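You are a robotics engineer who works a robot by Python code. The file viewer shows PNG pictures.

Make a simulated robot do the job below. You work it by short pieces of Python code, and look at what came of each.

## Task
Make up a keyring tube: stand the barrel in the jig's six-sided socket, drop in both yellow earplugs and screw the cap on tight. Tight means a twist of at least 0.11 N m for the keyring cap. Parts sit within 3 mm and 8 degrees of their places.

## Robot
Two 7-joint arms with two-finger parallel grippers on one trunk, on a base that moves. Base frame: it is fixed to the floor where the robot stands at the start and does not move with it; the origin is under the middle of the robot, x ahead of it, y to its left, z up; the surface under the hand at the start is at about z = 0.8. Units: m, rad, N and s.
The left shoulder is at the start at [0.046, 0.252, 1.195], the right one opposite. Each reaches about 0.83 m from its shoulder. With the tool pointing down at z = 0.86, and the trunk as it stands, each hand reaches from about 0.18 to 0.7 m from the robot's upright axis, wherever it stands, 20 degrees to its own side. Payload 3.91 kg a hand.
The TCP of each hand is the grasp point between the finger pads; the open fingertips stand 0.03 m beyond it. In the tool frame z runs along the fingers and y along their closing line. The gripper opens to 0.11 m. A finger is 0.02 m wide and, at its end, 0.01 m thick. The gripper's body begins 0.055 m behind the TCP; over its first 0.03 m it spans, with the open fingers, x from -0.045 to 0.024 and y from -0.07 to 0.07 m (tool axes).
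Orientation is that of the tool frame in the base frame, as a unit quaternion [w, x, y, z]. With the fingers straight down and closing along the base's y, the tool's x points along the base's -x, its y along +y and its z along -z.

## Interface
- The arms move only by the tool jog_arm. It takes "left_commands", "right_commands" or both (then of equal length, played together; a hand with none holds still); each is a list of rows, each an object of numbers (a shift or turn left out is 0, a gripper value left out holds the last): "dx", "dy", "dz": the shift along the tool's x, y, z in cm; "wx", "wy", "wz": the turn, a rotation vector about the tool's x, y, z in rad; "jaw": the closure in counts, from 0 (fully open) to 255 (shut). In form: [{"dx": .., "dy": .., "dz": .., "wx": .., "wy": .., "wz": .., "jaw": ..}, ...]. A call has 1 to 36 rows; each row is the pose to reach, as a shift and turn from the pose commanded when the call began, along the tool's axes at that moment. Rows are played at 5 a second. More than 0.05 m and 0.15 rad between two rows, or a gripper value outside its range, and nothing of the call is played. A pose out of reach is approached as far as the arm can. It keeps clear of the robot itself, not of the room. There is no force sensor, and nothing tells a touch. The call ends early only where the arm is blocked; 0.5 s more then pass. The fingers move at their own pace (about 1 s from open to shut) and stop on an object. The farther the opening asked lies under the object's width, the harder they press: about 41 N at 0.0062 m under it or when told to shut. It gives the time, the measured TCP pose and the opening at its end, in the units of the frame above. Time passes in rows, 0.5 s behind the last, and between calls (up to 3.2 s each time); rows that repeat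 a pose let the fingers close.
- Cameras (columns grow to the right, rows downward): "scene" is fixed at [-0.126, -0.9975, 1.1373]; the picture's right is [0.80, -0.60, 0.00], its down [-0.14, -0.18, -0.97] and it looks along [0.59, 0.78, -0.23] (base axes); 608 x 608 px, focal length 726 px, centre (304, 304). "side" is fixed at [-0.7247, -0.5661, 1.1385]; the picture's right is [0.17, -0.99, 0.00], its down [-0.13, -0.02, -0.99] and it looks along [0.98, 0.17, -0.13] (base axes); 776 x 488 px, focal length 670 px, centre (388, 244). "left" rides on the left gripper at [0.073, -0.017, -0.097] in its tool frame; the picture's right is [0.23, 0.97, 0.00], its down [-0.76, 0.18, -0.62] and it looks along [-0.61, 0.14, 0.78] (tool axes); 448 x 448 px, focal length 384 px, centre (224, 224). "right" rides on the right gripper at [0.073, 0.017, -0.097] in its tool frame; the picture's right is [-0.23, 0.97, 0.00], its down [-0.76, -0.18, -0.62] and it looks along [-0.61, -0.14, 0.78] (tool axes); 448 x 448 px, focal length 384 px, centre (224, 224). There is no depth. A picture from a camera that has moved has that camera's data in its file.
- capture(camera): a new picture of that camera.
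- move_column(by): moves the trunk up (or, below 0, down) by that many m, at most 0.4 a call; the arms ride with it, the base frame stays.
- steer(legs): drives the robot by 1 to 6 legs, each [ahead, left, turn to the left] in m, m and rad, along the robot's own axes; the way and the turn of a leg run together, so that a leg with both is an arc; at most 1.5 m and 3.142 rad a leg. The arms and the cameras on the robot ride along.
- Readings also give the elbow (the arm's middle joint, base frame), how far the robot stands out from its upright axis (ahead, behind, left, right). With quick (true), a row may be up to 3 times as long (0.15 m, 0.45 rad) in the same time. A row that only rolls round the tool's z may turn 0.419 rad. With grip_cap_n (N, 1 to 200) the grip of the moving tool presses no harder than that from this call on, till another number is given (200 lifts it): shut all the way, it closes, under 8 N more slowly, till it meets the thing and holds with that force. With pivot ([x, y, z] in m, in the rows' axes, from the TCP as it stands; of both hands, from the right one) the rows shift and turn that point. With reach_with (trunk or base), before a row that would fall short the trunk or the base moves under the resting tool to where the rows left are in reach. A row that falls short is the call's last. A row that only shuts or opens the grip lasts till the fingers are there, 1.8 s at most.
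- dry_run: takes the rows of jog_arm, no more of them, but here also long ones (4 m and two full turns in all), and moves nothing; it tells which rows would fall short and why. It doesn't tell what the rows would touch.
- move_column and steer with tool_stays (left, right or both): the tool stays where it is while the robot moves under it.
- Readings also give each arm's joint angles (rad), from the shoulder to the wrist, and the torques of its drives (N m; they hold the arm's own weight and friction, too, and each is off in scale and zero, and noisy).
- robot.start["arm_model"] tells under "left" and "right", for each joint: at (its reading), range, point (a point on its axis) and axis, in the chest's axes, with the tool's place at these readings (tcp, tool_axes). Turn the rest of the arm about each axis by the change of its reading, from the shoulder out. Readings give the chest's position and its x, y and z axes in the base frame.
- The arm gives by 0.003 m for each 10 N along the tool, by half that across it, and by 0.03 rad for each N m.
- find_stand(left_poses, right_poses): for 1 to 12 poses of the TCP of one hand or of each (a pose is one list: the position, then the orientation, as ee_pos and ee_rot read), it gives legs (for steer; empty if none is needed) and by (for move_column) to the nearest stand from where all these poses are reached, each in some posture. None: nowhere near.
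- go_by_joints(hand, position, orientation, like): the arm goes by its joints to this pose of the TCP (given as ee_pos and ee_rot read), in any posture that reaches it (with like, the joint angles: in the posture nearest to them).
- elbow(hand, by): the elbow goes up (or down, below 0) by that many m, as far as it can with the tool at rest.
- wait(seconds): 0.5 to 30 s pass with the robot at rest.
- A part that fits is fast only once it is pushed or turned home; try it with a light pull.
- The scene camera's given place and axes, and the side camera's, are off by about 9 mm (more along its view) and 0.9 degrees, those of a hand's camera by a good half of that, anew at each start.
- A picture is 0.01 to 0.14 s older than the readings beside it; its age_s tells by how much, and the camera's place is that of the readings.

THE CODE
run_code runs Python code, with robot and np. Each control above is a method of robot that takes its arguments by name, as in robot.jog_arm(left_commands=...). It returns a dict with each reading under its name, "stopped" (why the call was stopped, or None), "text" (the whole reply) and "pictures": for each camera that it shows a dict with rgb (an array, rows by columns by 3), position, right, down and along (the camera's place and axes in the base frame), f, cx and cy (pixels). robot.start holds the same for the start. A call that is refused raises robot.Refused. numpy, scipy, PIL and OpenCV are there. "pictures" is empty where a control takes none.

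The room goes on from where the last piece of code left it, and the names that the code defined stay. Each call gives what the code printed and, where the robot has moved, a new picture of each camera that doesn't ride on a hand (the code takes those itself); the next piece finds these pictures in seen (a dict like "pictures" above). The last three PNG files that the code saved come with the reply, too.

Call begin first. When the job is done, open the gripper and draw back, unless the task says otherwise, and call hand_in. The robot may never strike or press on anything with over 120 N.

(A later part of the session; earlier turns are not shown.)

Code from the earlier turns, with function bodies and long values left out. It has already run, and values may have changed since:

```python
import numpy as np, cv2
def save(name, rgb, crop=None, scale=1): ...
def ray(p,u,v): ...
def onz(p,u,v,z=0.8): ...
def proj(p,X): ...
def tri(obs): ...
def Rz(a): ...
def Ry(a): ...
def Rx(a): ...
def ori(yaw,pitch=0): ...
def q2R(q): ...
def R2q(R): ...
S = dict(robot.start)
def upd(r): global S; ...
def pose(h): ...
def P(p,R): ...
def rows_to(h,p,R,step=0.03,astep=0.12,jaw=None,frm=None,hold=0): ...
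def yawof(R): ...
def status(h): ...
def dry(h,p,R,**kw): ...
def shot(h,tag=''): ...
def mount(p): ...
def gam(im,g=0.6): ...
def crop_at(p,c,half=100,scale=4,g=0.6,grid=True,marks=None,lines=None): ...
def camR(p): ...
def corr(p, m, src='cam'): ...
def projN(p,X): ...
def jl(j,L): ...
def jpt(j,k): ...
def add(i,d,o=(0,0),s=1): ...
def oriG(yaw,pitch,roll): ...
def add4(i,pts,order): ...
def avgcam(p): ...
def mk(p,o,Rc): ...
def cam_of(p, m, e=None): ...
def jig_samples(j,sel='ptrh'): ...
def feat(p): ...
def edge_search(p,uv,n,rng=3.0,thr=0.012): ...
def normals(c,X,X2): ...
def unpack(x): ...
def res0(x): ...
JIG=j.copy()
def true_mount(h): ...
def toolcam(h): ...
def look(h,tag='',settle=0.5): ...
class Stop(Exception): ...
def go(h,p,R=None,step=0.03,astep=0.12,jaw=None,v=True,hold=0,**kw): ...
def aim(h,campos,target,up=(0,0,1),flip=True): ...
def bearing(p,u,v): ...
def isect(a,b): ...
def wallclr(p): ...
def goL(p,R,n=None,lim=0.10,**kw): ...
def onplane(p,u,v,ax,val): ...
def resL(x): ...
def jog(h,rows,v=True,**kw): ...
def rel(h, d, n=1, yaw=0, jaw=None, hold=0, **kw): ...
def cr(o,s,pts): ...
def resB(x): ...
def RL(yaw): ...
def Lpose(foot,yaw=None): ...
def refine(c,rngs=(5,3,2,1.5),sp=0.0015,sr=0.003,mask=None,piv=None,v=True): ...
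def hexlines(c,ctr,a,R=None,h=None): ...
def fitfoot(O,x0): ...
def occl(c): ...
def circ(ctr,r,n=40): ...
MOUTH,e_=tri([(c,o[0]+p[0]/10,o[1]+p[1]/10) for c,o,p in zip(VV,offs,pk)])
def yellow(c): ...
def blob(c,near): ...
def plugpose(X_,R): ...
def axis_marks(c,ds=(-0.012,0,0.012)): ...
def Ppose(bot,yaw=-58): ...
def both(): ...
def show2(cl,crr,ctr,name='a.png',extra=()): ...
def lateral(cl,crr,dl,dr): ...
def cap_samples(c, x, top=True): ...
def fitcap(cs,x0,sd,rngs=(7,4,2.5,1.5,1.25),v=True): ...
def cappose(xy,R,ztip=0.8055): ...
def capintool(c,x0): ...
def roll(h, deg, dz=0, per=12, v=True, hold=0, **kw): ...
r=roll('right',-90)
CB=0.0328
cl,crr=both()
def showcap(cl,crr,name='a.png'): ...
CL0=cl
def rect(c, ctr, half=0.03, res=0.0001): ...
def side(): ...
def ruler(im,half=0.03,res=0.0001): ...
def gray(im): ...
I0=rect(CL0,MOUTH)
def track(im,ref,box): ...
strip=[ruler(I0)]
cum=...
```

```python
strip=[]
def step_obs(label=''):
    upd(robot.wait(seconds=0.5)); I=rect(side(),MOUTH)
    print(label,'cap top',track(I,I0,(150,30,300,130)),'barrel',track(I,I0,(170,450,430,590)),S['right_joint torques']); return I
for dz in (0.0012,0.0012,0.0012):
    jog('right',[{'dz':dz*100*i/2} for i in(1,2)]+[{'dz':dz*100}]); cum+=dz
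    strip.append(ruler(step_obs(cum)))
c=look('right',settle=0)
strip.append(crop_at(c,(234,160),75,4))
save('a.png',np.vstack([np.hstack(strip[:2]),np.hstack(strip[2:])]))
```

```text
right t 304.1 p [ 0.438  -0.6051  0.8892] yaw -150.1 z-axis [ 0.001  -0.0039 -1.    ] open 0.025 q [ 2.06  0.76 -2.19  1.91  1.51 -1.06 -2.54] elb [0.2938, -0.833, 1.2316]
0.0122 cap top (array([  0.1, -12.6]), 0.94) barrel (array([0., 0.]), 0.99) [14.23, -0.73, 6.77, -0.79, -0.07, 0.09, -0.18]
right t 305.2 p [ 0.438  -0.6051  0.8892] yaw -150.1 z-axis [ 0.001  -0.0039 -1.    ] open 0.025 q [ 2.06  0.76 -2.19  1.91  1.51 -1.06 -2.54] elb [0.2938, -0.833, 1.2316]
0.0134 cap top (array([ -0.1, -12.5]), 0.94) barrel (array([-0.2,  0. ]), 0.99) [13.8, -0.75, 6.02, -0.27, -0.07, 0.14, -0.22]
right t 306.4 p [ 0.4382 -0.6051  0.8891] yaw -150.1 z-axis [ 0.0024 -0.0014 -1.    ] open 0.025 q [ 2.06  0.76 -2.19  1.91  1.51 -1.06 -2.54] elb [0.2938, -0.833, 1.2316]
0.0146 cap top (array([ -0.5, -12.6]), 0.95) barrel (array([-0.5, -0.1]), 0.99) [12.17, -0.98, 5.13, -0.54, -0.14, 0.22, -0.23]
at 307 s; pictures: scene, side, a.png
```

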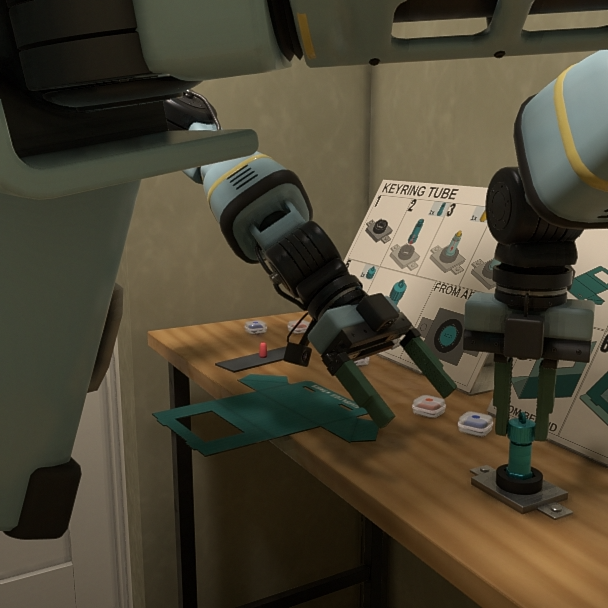

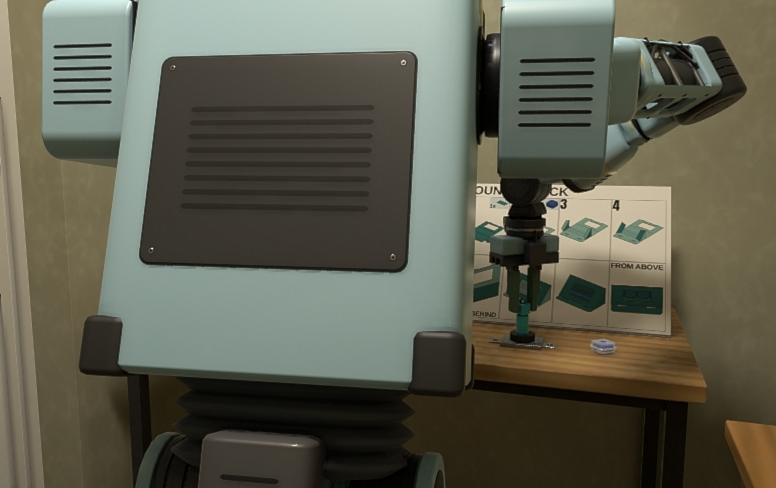

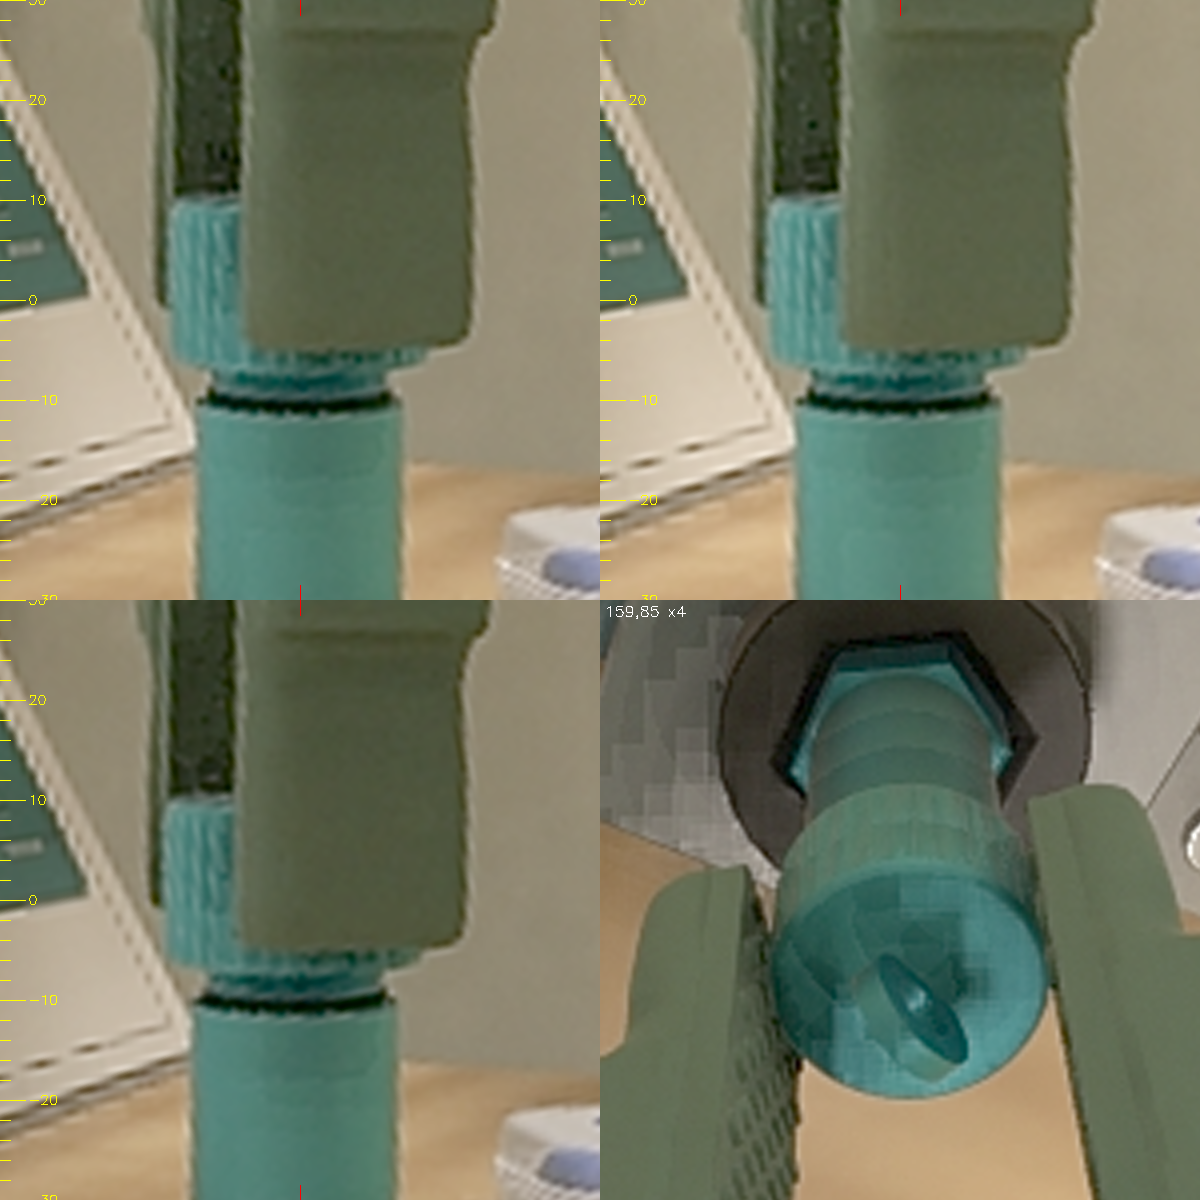

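```python
def tq(n=6):
    v=[]
    for i in range(n): upd(robot.wait(seconds=0.5)); v.append(S['right_joint torques'])
    return np.mean(v,0),np.std(v,0)
turned=0; log=[]
def turnstep(deg,dz,per=6,n=4):
    global turned,cum
    roll('right',deg,dz,per=per,v=False); turned+=deg; cum+=dz
    t0=S['right_joint torques'][6]; m_,s_=tq(n); I=rect(side(),MOUTH); c=look('right',settle=0); p,R=pose('right')
    print('turned',turned,'cum %.1f'%(cum*1000),'p',p,'yaw %.1f'%yawof(R),'q7',S['right_joint angles'][6],'t7 %.2f -> %.3f +- %.3f'%(t0,m_[6],s_[6]),'t1,3',m_[[0,2]].round(1),'open',S['right_opening'],'barrel',track(I,I0,(170,450,430,590))[0])
    im=np.vstack([ruler(I)[100:500,100:500].copy(),crop_at(c,(234,150),67,3)[:400,:400]]); 
    for mm in(-6,-8,-10): cv2.line(im,(0,200-mm*10),(60,200-mm*10),(255,255,0),1)
    cv2.putText(im,str(turned),(5,20),cv2.FONT_HERSHEY_SIMPLEX,0.7,(255,0,0),2); log.append(im); return m_[6]
print(tq())
for i in range(4):
    t=turnstep(30,0.0 if i<2 else 0.0002)
    if t>0.0: break
save('a.png',np.hstack(log[-4:]))
```

```text
(array([11.9367, -1.02  ,  5.2917, -0.3033, -0.0967,  0.2   , -0.22  ]), array([0.1533, 0.2227, 0.0823, 0.2314, 0.0394, 0.0337, 0.0271]))
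turned 30 cum 14.6 p [ 0.4385 -0.6053  0.889 ] yaw -179.8 q7 -2.025 t7 -0.14 -> -0.250 +- 0.027 t1,3 [12.3  5.6] open 0.025 barrel [-0.5 -0.2]
turned 60 cum 14.6 p [ 0.4384 -0.6053  0.8889] yaw 150.2 q7 -1.499 t7 -0.17 -> -0.217 +- 0.013 t1,3 [12.5  6. ] open 0.025 barrel [-0.3  0. ]
turned 90 cum 14.8 p [ 0.4389 -0.606   0.8879] yaw 120.0 q7 -0.976 t7 -0.17 -> -0.215 +- 0.043 t1,3 [12.2  5.6] open 0.025 barrel [-0.6 -0.1]
turned 120 cum 15.0 p [ 0.4393 -0.6065  0.8878] yaw 90.0 q7 -0.464 t7 -0.18 -> -0.237 +- 0.022 t1,3 [12.3  5.6] open 0.025 barrel [-0.7 -0.1]
at 324 s; pictures: scene, side, a.png
```

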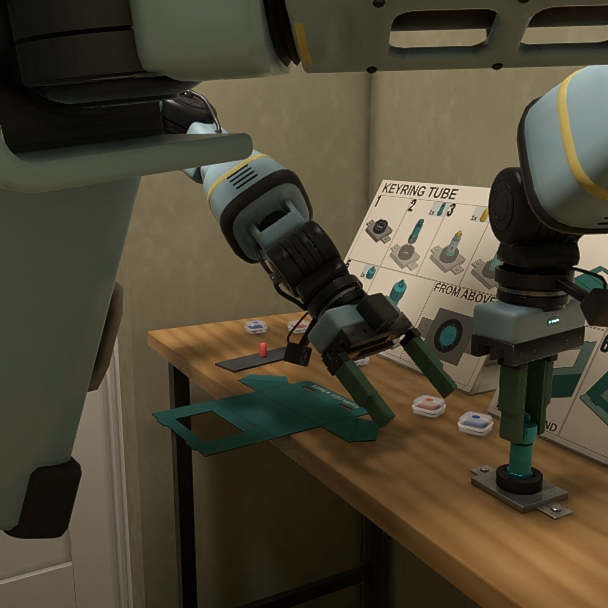

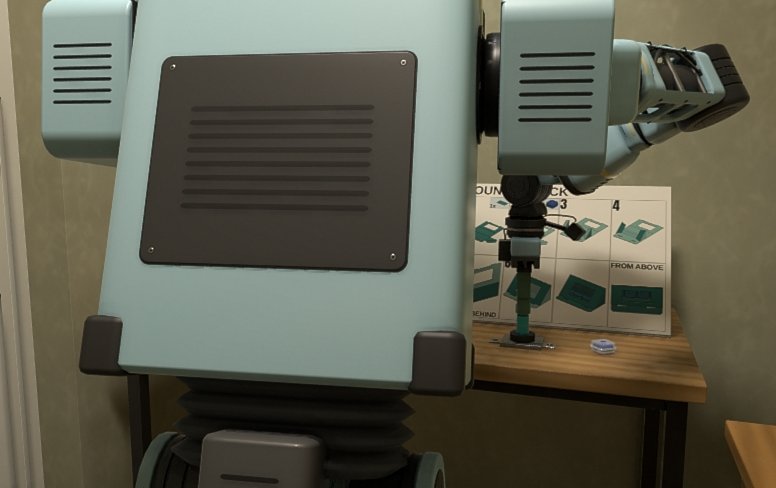

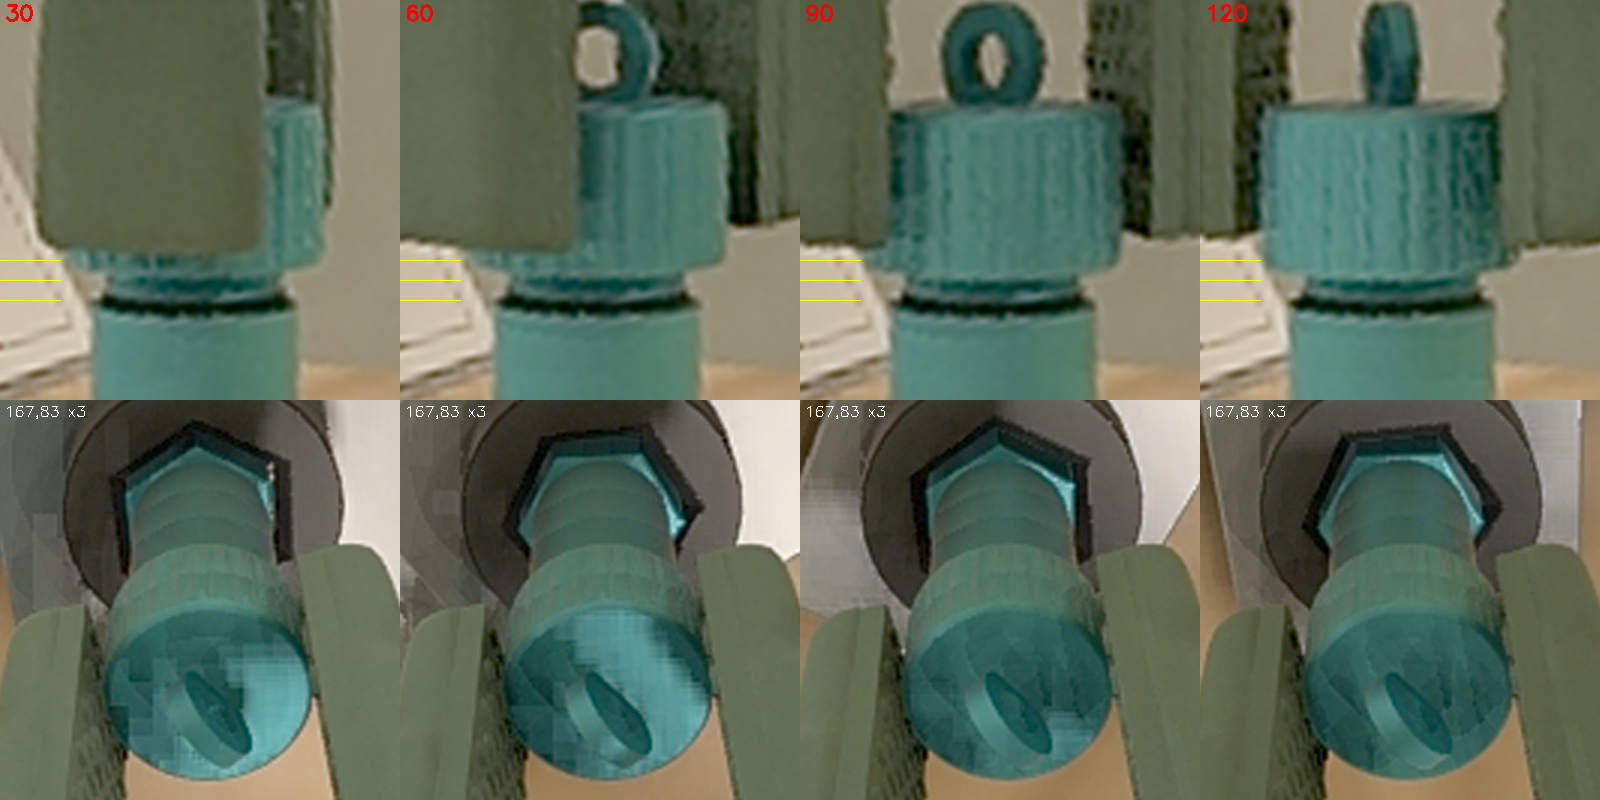

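```python
for i in range(6):
    t=turnstep(30,0.00015)
    if t>-0.1: break
save('a.png',np.hstack(log[-6:-3])); save('b.png',np.hstack(log[-3:]))
```

```text
turned 150 cum 15.2 p [ 0.4397 -0.6074  0.8888] yaw 60.0 q7 0.066 t7 -0.19 -> -0.188 +- 0.025 t1,3 [12.9  5.7] open 0.025 barrel [-0.2  0. ]
turned 180 cum 15.3 p [ 0.4395 -0.607   0.8886] yaw 30.1 q7 0.595 t7 -0.17 -> -0.198 +- 0.036 t1,3 [11.8  5.6] open 0.025 barrel [-0.3 -0.1]
turned 210 cum 15.5 p [ 0.4398 -0.6068  0.8885] yaw 0.1 q7 1.114 t7 -0.20 -> -0.188 +- 0.016 t1,3 [11.7  5.7] open 0.025 barrel [-0.4 -0.1]
turned 240 cum 15.6 p [ 0.4393 -0.6059  0.8881] yaw -29.8 q7 1.639 t7 -0.18 -> -0.215 +- 0.042 t1,3 [12.5  6.3] open 0.025 barrel [-0.2  0. ]
turned 270 cum 15.8 p [ 0.4397 -0.6063  0.8879] yaw -59.8 q7 2.149 t7 -0.23 -> -0.195 +- 0.017 t1,3 [12.8  6.4] open 0.025 barrel [-0.4 -0.1]
turned 300 cum 15.9 p [ 0.4396 -0.6062  0.8878] yaw -90.0 q7 2.683 t7 -0.18 -> -0.215 +- 0.042 t1,3 [11.7  5.9] open 0.025 barrel [-0.5 -0.1]
at 344 s; pictures: scene, side, a.png, b.png
```

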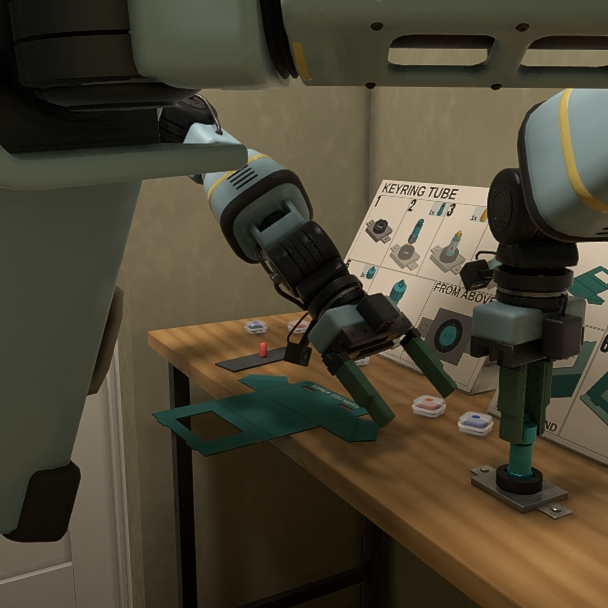

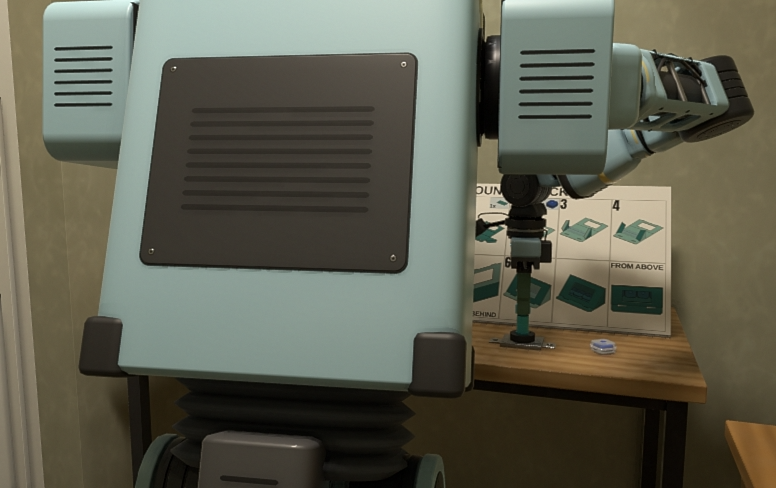

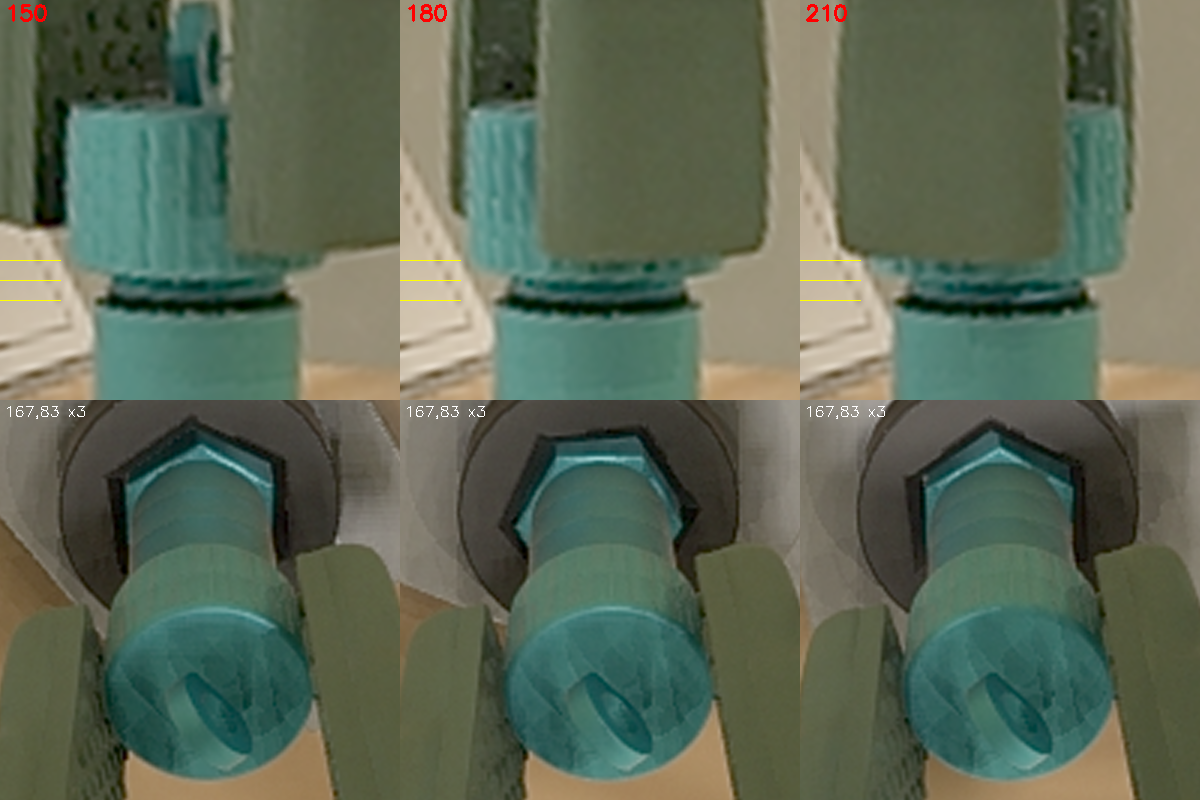

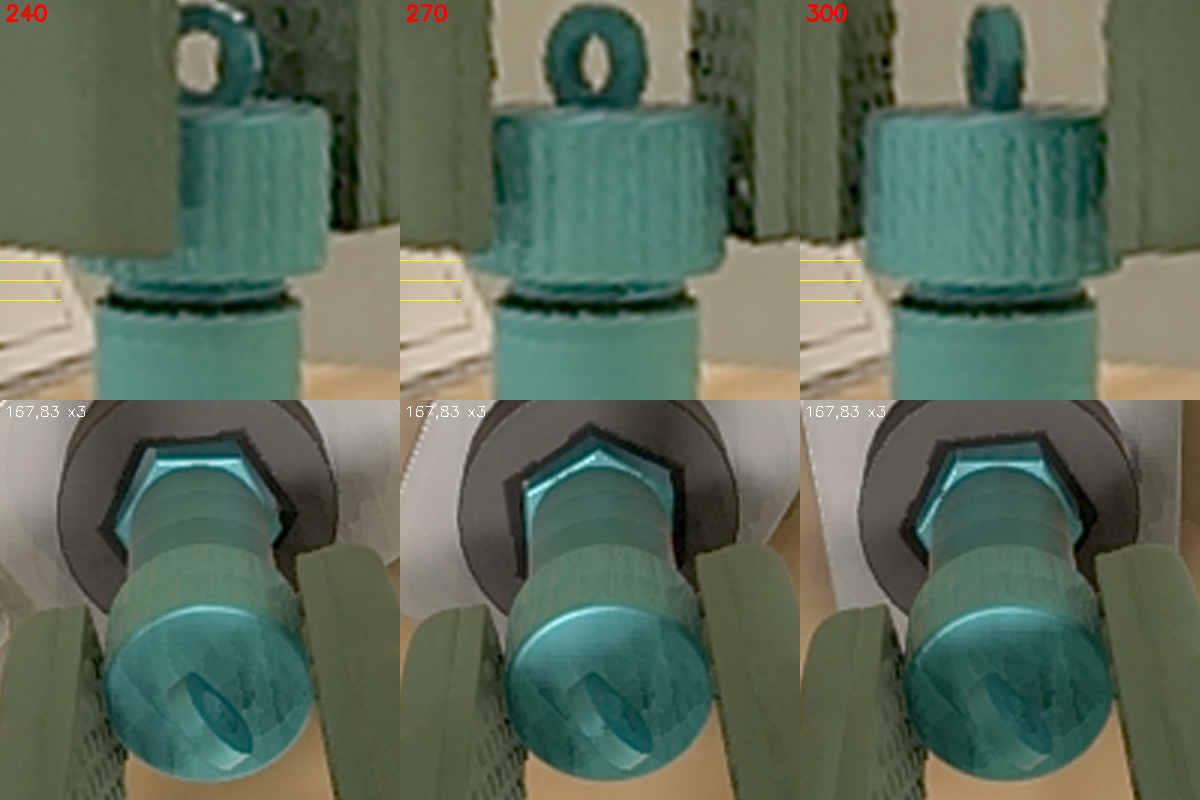

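```python
def regrip(back=300,relief=0.0025,force=15):
    global cum
    jog('right',[{'dz':-relief*100}]*2,v=False); cum-=relief
    jog('right',[{'jaw':190},{'jaw':175},{'jaw':160},{'jaw':160},{'jaw':160}],v=False)
    assert S['right_opening']>0.036,S['right_opening']
    I=rect(side(),MOUTH)
    roll('right',-back,per=15,hold=1)
    c=look('right'); c2=refine(c,mask=occl(c),sp=0.001,sr=0.002)
    t,Rm=true_mount('right'); Rt=camR(c2)@Rm.T; pt=c2['position']-Rt@t
    x=fitcap([c2],np.r_[MOUTH[:2],MOUTH[2]-0.0072,0.015,0.0129],[.003,.003,.0007,.0003,.0003],rngs=(4,2.5,1.5,1.25))
    ct=Rt.T@(np.r_[x[:2],x[2]]-pt); print('cap in tool',ct,'tcp',pt,'jig axis in tool',Rt.T@(np.r_[JIG[:2],x[2]]-pt))
    return c2,x,ct,I
c2,x,ct,I=regrip()
save('a.png',np.hstack([ruler(I),ruler(rect(side(),MOUTH)),crop_at(c2,(234,150),75,4,marks=projN(c2,cap_samples(c2,x)[0]))]))
```

```text
right t 350.5 p [ 0.4377 -0.6071  0.8878] yaw -149.9 z-axis [ 0.0005 -0.0019 -1.    ] open 0.0408 q [ 2.06  0.77 -2.19  1.91  1.51 -1.06 -2.54] elb [0.2963, -0.8365, 1.2325]
refine [-0.0003  0.0001  0.0004 -0.0012  0.      0.0011] inl 74 / 103
cap [ 0.4378 -0.6075  0.8549  0.0149  0.0131]
cap in tool [-0.0005  0.0008  0.0341] tcp [ 0.4378 -0.6064  0.8891] jig axis in tool [0.0003 0.0009 0.0341]
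at 351 s; pictures: scene, side, a.png
```

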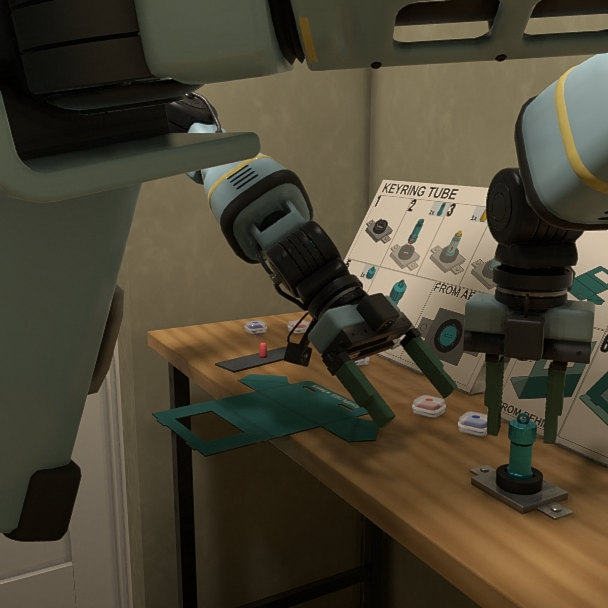

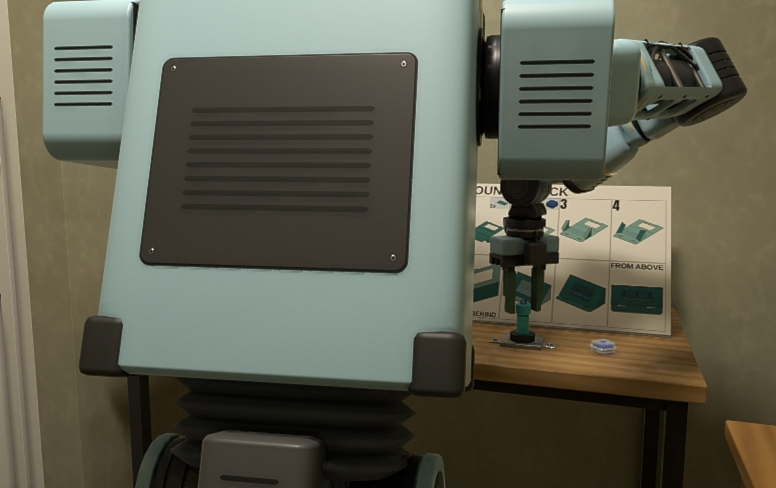

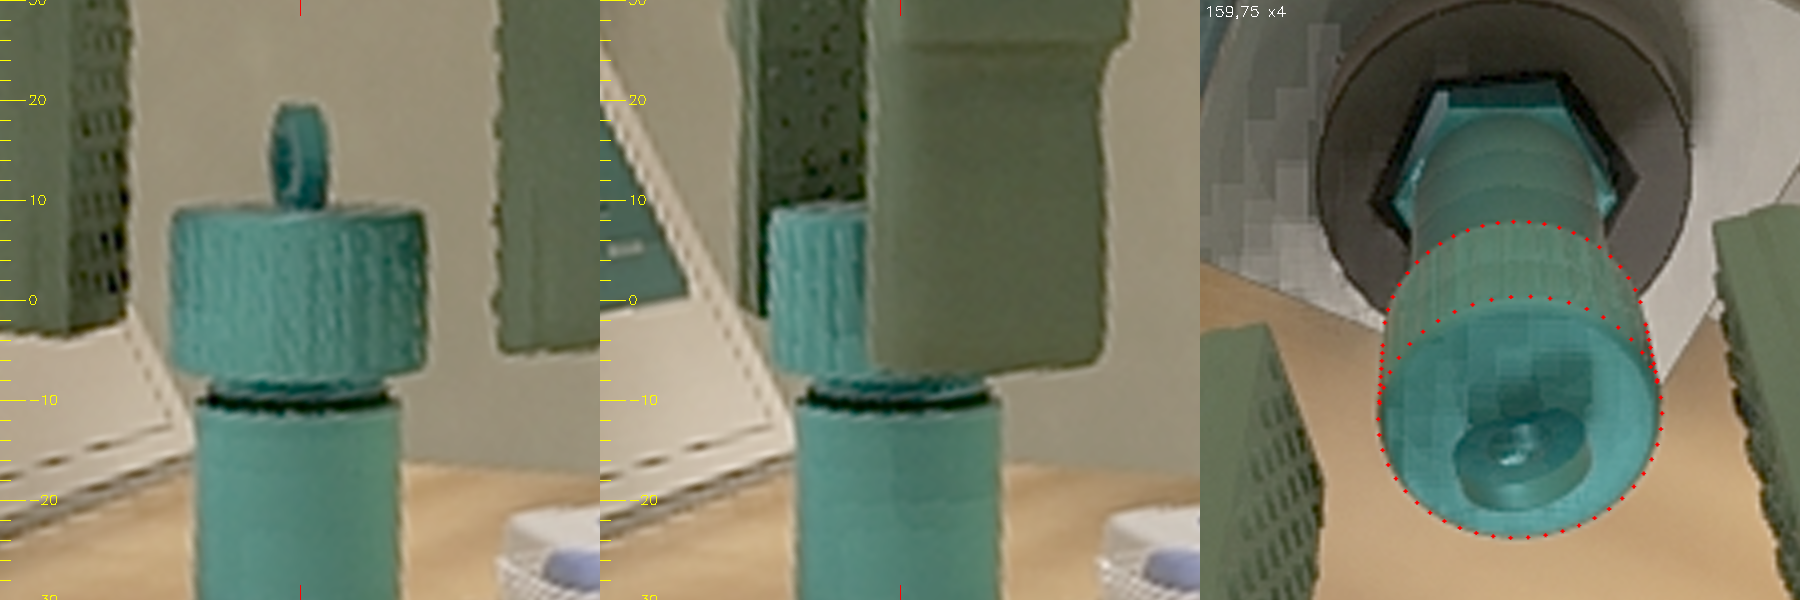

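```python
def close(ct,force,press=0.001):
    global cum
    jog('right',[{'dx':float(np.clip(ct[0],-.001,.001)*50),'dy':float(np.clip(ct[1],-.001,.001)*90),'dz':float(np.clip(ct[2]-0.033,-.002,.002)*100),'jaw':180}]*2,v=False)
    jog('right',[{'jaw':255}],grip_cap_n=force,v=False); jog('right',[{'jaw':255}]*3,v=False)
    jog('right',[{'dz':press*100}]*2); cum=press
close(ct,8)
print(tq())
n0=len(log)
for i in range(12):
    t=turnstep(25,0.00008)
    if t>-0.13: break
sel=log[n0:]; 
save('a.png',np.hstack(sel[0::3][:4])); save('b.png',np.hstack(sel[-4:]))
```

```text
right t 354.0 p [ 0.4387 -0.6062  0.8868] yaw -150.1 z-axis [ 0.0024 -0.0014 -1.    ] open 0.0251 q [ 2.06  0.77 -2.19  1.91  1.51 -1.06 -2.54] elb [0.2974, -0.8323, 1.2286]
(array([13.585 , -1.1333,  6.2767, -0.1983, -0.0717,  0.1017, -0.2317]), array([0.0748, 0.1633, 0.2157, 0.2239, 0.0267, 0.0177, 0.0285]))
turned 325 cum 1.1 p [ 0.4384 -0.6066  0.8867] yaw -174.8 q7 -2.114 t7 -0.18 -> -0.208 +- 0.028 t1,3 [14.4  6.5] open 0.0251 barrel [0.1 0. ]
turned 350 cum 1.2 p [ 0.4389 -0.6064  0.8865] yaw 160.0 q7 -1.677 t7 -0.18 -> -0.190 +- 0.016 t1,3 [13.6  6. ] open 0.0251 barrel [-0.2  0. ]
turned 375 cum 1.2 p [ 0.439  -0.6066  0.8865] yaw 135.0 q7 -1.241 t7 -0.20 -> -0.207 +- 0.016 t1,3 [13.6  6.2] open 0.0251 barrel [-0.1  0. ]
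turned 400 cum 1.3 p [ 0.4387 -0.6055  0.8863] yaw 110.1 q7 -0.799 t7 -0.14 -> -0.218 +- 0.016 t1,3 [13.   6.1] open 0.0251 barrel [-0.2  0. ]
turned 425 cum 1.4 p [ 0.4387 -0.606   0.8864] yaw 85.2 q7 -0.37 t7 -0.15 -> -0.242 +- 0.045 t1,3 [14.3  6.9] open 0.0251 barrel [0.1 0. ]
turned 450 cum 1.5 p [ 0.439  -0.6064  0.887 ] yaw 60.0 q7 0.068 t7 -0.21 -> -0.225 +- 0.036 t1,3 [14.5  7. ] open 0.0251 barrel [0.2 0.1]
turned 475 cum 1.6 p [ 0.4387 -0.6067  0.887 ] yaw 35.3 q7 0.497 t7 -0.23 -> -0.220 +- 0.066 t1,3 [14.   6.5] open 0.0251 barrel [0.5 0.2]
turned 500 cum 1.6 p [ 0.439  -0.6061  0.8866] yaw 10.1 q7 0.942 t7 -0.16 -> -0.253 +- 0.011 t1,3 [14.2  7. ] open 0.0251 barrel [0.2 0. ]
turned 525 cum 1.7 p [ 0.4394 -0.6081  0.8849] yaw -14.9 q7 1.365 t7 -0.18 -> -0.255 +- 0.026 t1,3 [14.5  7. ] open 0.0251 barrel [0. 0.]
turned 550 cum 1.8 p [ 0.4391 -0.6081  0.8849] yaw -39.9 q7 1.803 t7 -0.19 -> -0.217 +- 0.022 t1,3 [14.4  6.9] open 0.0251 barrel [0.1 0. ]
turned 575 cum 1.9 p [ 0.4392 -0.608   0.8848] yaw -64.8 q7 2.238 t7 -0.22 -> -0.222 +- 0.020 t1,3 [14.4  7.3] open 0.0251 barrel [0. 0.]
turned 600 cum 2.0 p [ 0.4392 -0.608   0.8847] yaw -90.0 q7 2.674 t7 -0.16 -> -0.240 +- 0.021 t1,3 [14.2  7.3] open 0.0251 barrel [-0.1  0. ]
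at 398 s; pictures: scene, side, a.png, b.png
```

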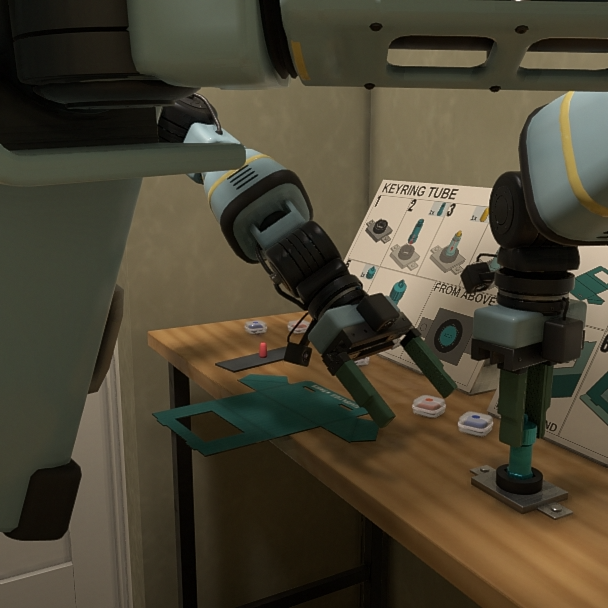

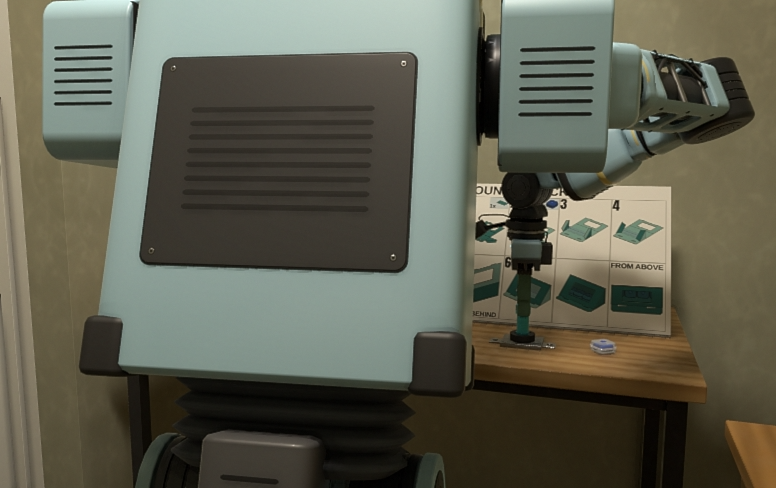

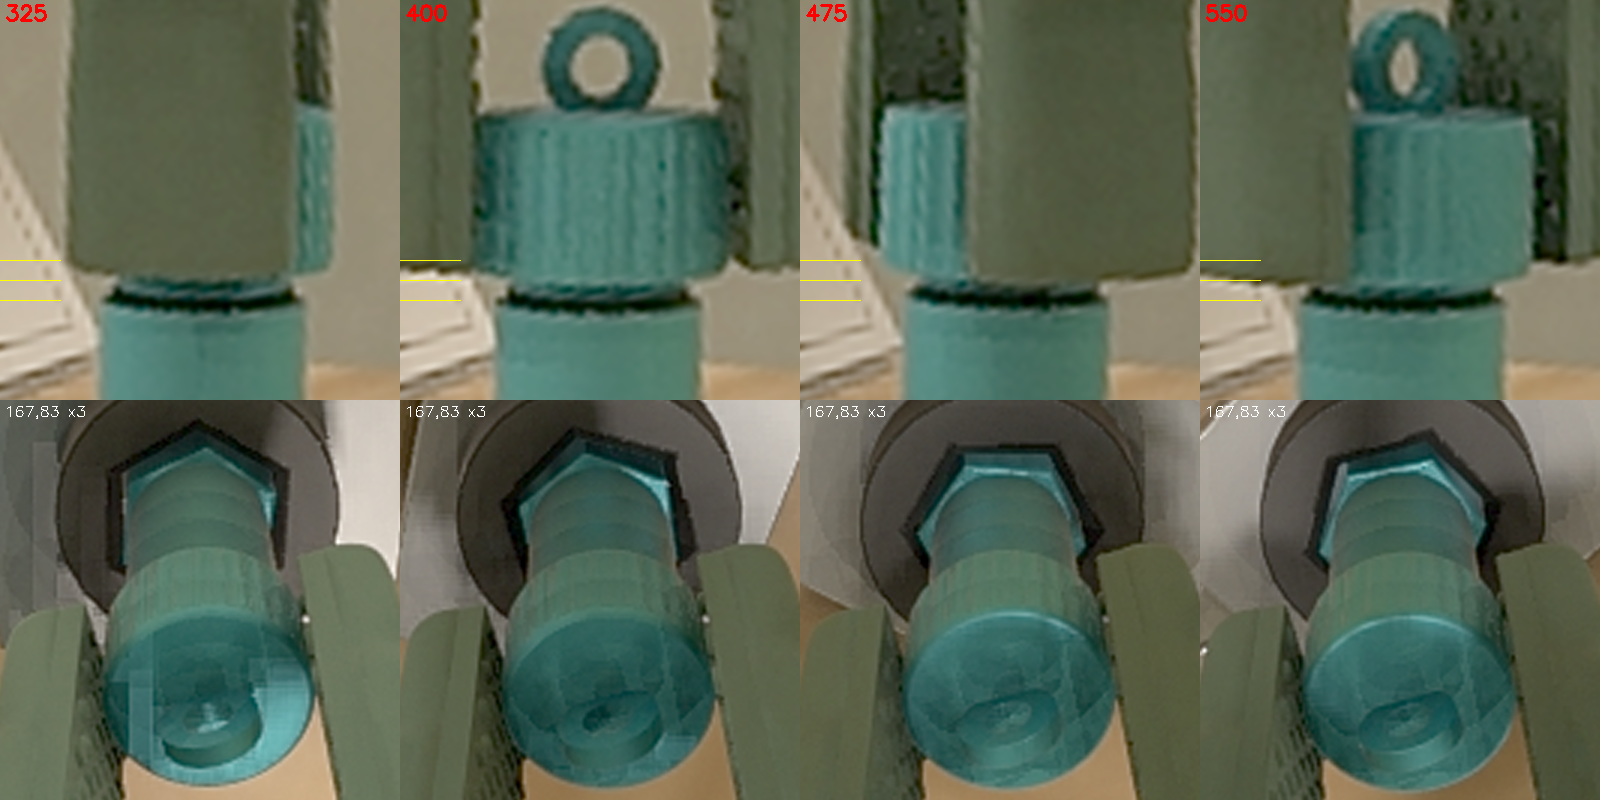

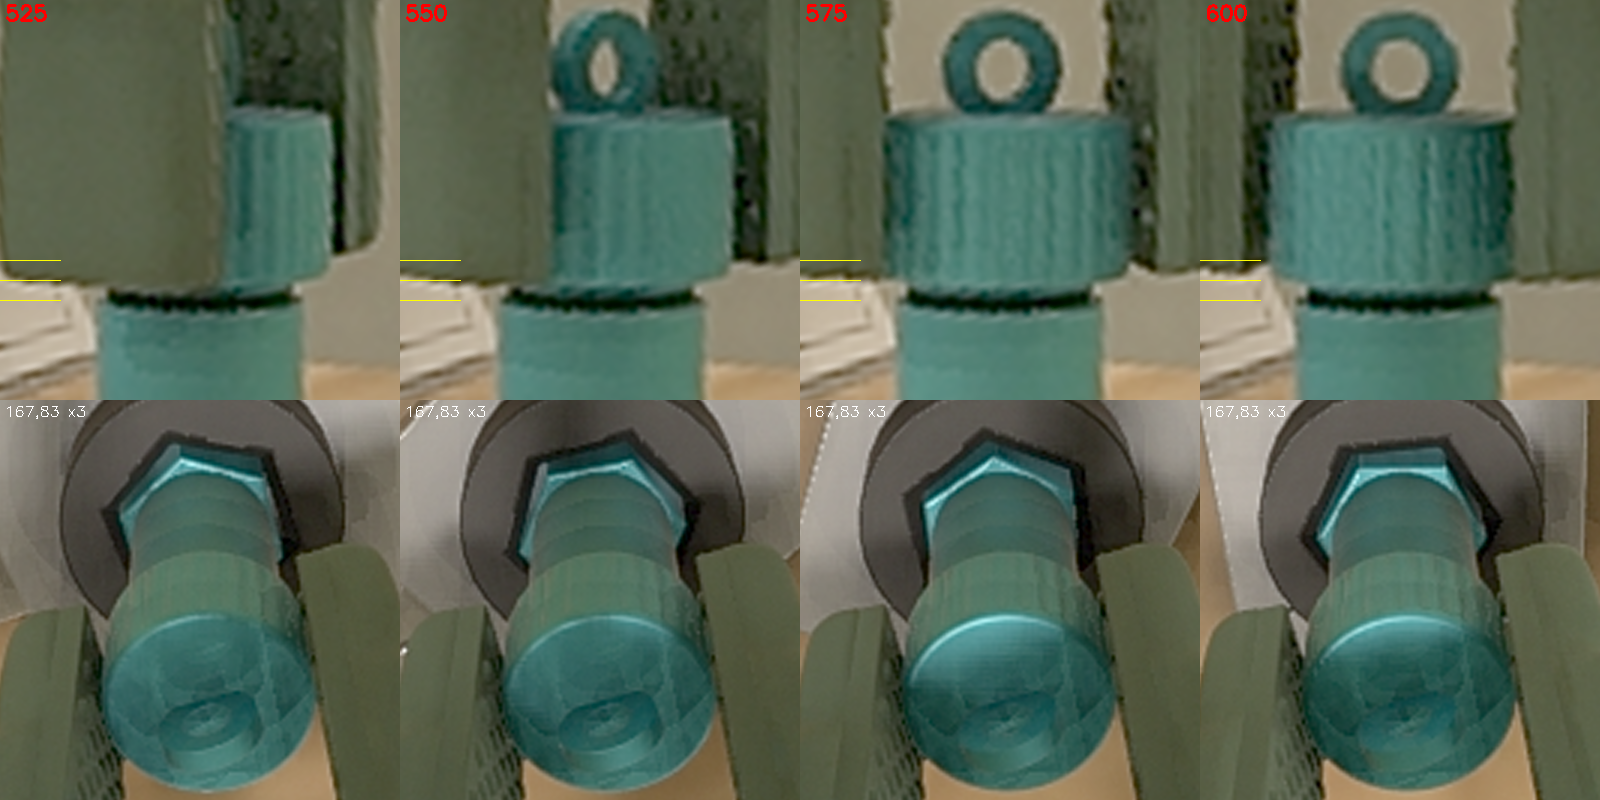

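```python
def stroke(relief,force=8,press=0.002,nmax=12,deg=25):
    c2,x,ct,I=regrip(relief=relief)
    close(ct,force,press)
    print('base',tq()[0])
    n0=len(log)
    for i in range(nmax):
        t=turnstep(deg,0.00009)
        if t>-0.13: break
    sel=log[n0:]
    save('a.png',np.hstack(sel[0::3][:4])); save('b.png',np.hstack(sel[-4:]))
stroke(0.0005)
```

```text
right t 404.4 p [ 0.439  -0.6066  0.8848] yaw -149.9 z-axis [-0.0009 -0.0044 -1.    ] open 0.0411 q [ 2.06  0.76 -2.2   1.9   1.51 -1.05 -2.55] elb [0.2945, -0.8332, 1.2301]
refine [-0.     -0.0001  0.0009 -0.0014  0.0004  0.0011] inl 78 / 102
cap [ 0.4381 -0.6073  0.8548  0.0148  0.013 ]
cap in tool [0.0002 0.0005 0.0312] tcp [ 0.4378 -0.6068  0.886 ] jig axis in tool [0.0006 0.0006 0.0312]
right t 407.8 p [ 0.4401 -0.607   0.8875] yaw -150.1 z-axis [-0.0014 -0.0024 -1.    ] open 0.0246 q [ 2.06  0.76 -2.19  1.9   1.52 -1.06 -2.55] elb [0.2972, -0.8334, 1.2324]
base [13.155  -1.0667  5.9967 -0.7433 -0.1867  0.145  -0.2183]
turned 625 cum 2.1 p [ 0.44   -0.6072  0.8874] yaw -174.8 q7 -2.115 t7 -0.20 -> -0.200 +- 0.031 t1,3 [13.   5.6] open 0.0246 barrel [-0.3 -0.1]
turned 650 cum 2.2 p [ 0.4402 -0.6068  0.8873] yaw 160.4 q7 -1.679 t7 -0.19 -> -0.218 +- 0.043 t1,3 [13.5  6.4] open 0.0246 barrel [-0.6 -0.2]
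turned 675 cum 2.3 p [ 0.44   -0.6071  0.8872] yaw 135.1 q7 -1.239 t7 -0.19 -> -0.200 +- 0.025 t1,3 [13.1  5.9] open 0.0246 barrel [-0.4 -0.1]
turned 700 cum 2.4 p [ 0.44   -0.607   0.8871] yaw 110.2 q7 -0.808 t7 -0.18 -> -0.195 +- 0.048 t1,3 [13.1  5.7] open 0.0246 barrel [-0.3 -0.1]
turned 725 cum 2.4 p [ 0.4397 -0.6072  0.8871] yaw 85.0 q7 -0.365 t7 -0.16 -> -0.242 +- 0.035 t1,3 [13.   5.4] open 0.0246 barrel [-0.1  0. ]
turned 750 cum 2.5 p [ 0.44   -0.6071  0.887 ] yaw 60.1 q7 0.063 t7 -0.20 -> -0.175 +- 0.030 t1,3 [12.8  5.6] open 0.0246 barrel [-0.2 -0.1]
turned 775 cum 2.6 p [ 0.4397 -0.6071  0.8869] yaw 35.4 q7 0.501 t7 -0.23 -> -0.190 +- 0.019 t1,3 [12.6  5.4] open 0.0246 barrel [-0.1  0. ]
turned 800 cum 2.7 p [ 0.4384 -0.6077  0.8869] yaw 10.0 q7 0.939 t7 -0.20 -> -0.237 +- 0.013 t1,3 [12.   5.1] open 0.0246 barrel [-0.3 -0.1]
turned 825 cum 2.8 p [ 0.4386 -0.608   0.8868] yaw -14.9 q7 1.37 t7 -0.18 -> -0.225 +- 0.011 t1,3 [12.6  5.5] open 0.0246 barrel [-0.3 -0.1]
turned 850 cum 2.9 p [ 0.4388 -0.6077  0.8867] yaw -40.1 q7 1.81 t7 -0.23 -> -0.195 +- 0.011 t1,3 [12.8  6.2] open 0.0246 barrel [-0.5 -0.1]
turned 875 cum 3.0 p [ 0.4385 -0.6079  0.8866] yaw -64.8 q7 2.241 t7 -0.20 -> -0.180 +- 0.019 t1,3 [12.6  5.6] open 0.0246 barrel [-0.2  0. ]
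turned 900 cum 3.1 p [ 0.4384 -0.6076  0.8865] yaw -89.7 q7 2.677 t7 -0.16 -> -0.210 +- 0.016 t1,3 [12.9  6.4] open 0.0246 barrel [-0.3  0. ]
at 452 s; pictures: scene, side, a.png, b.png
```

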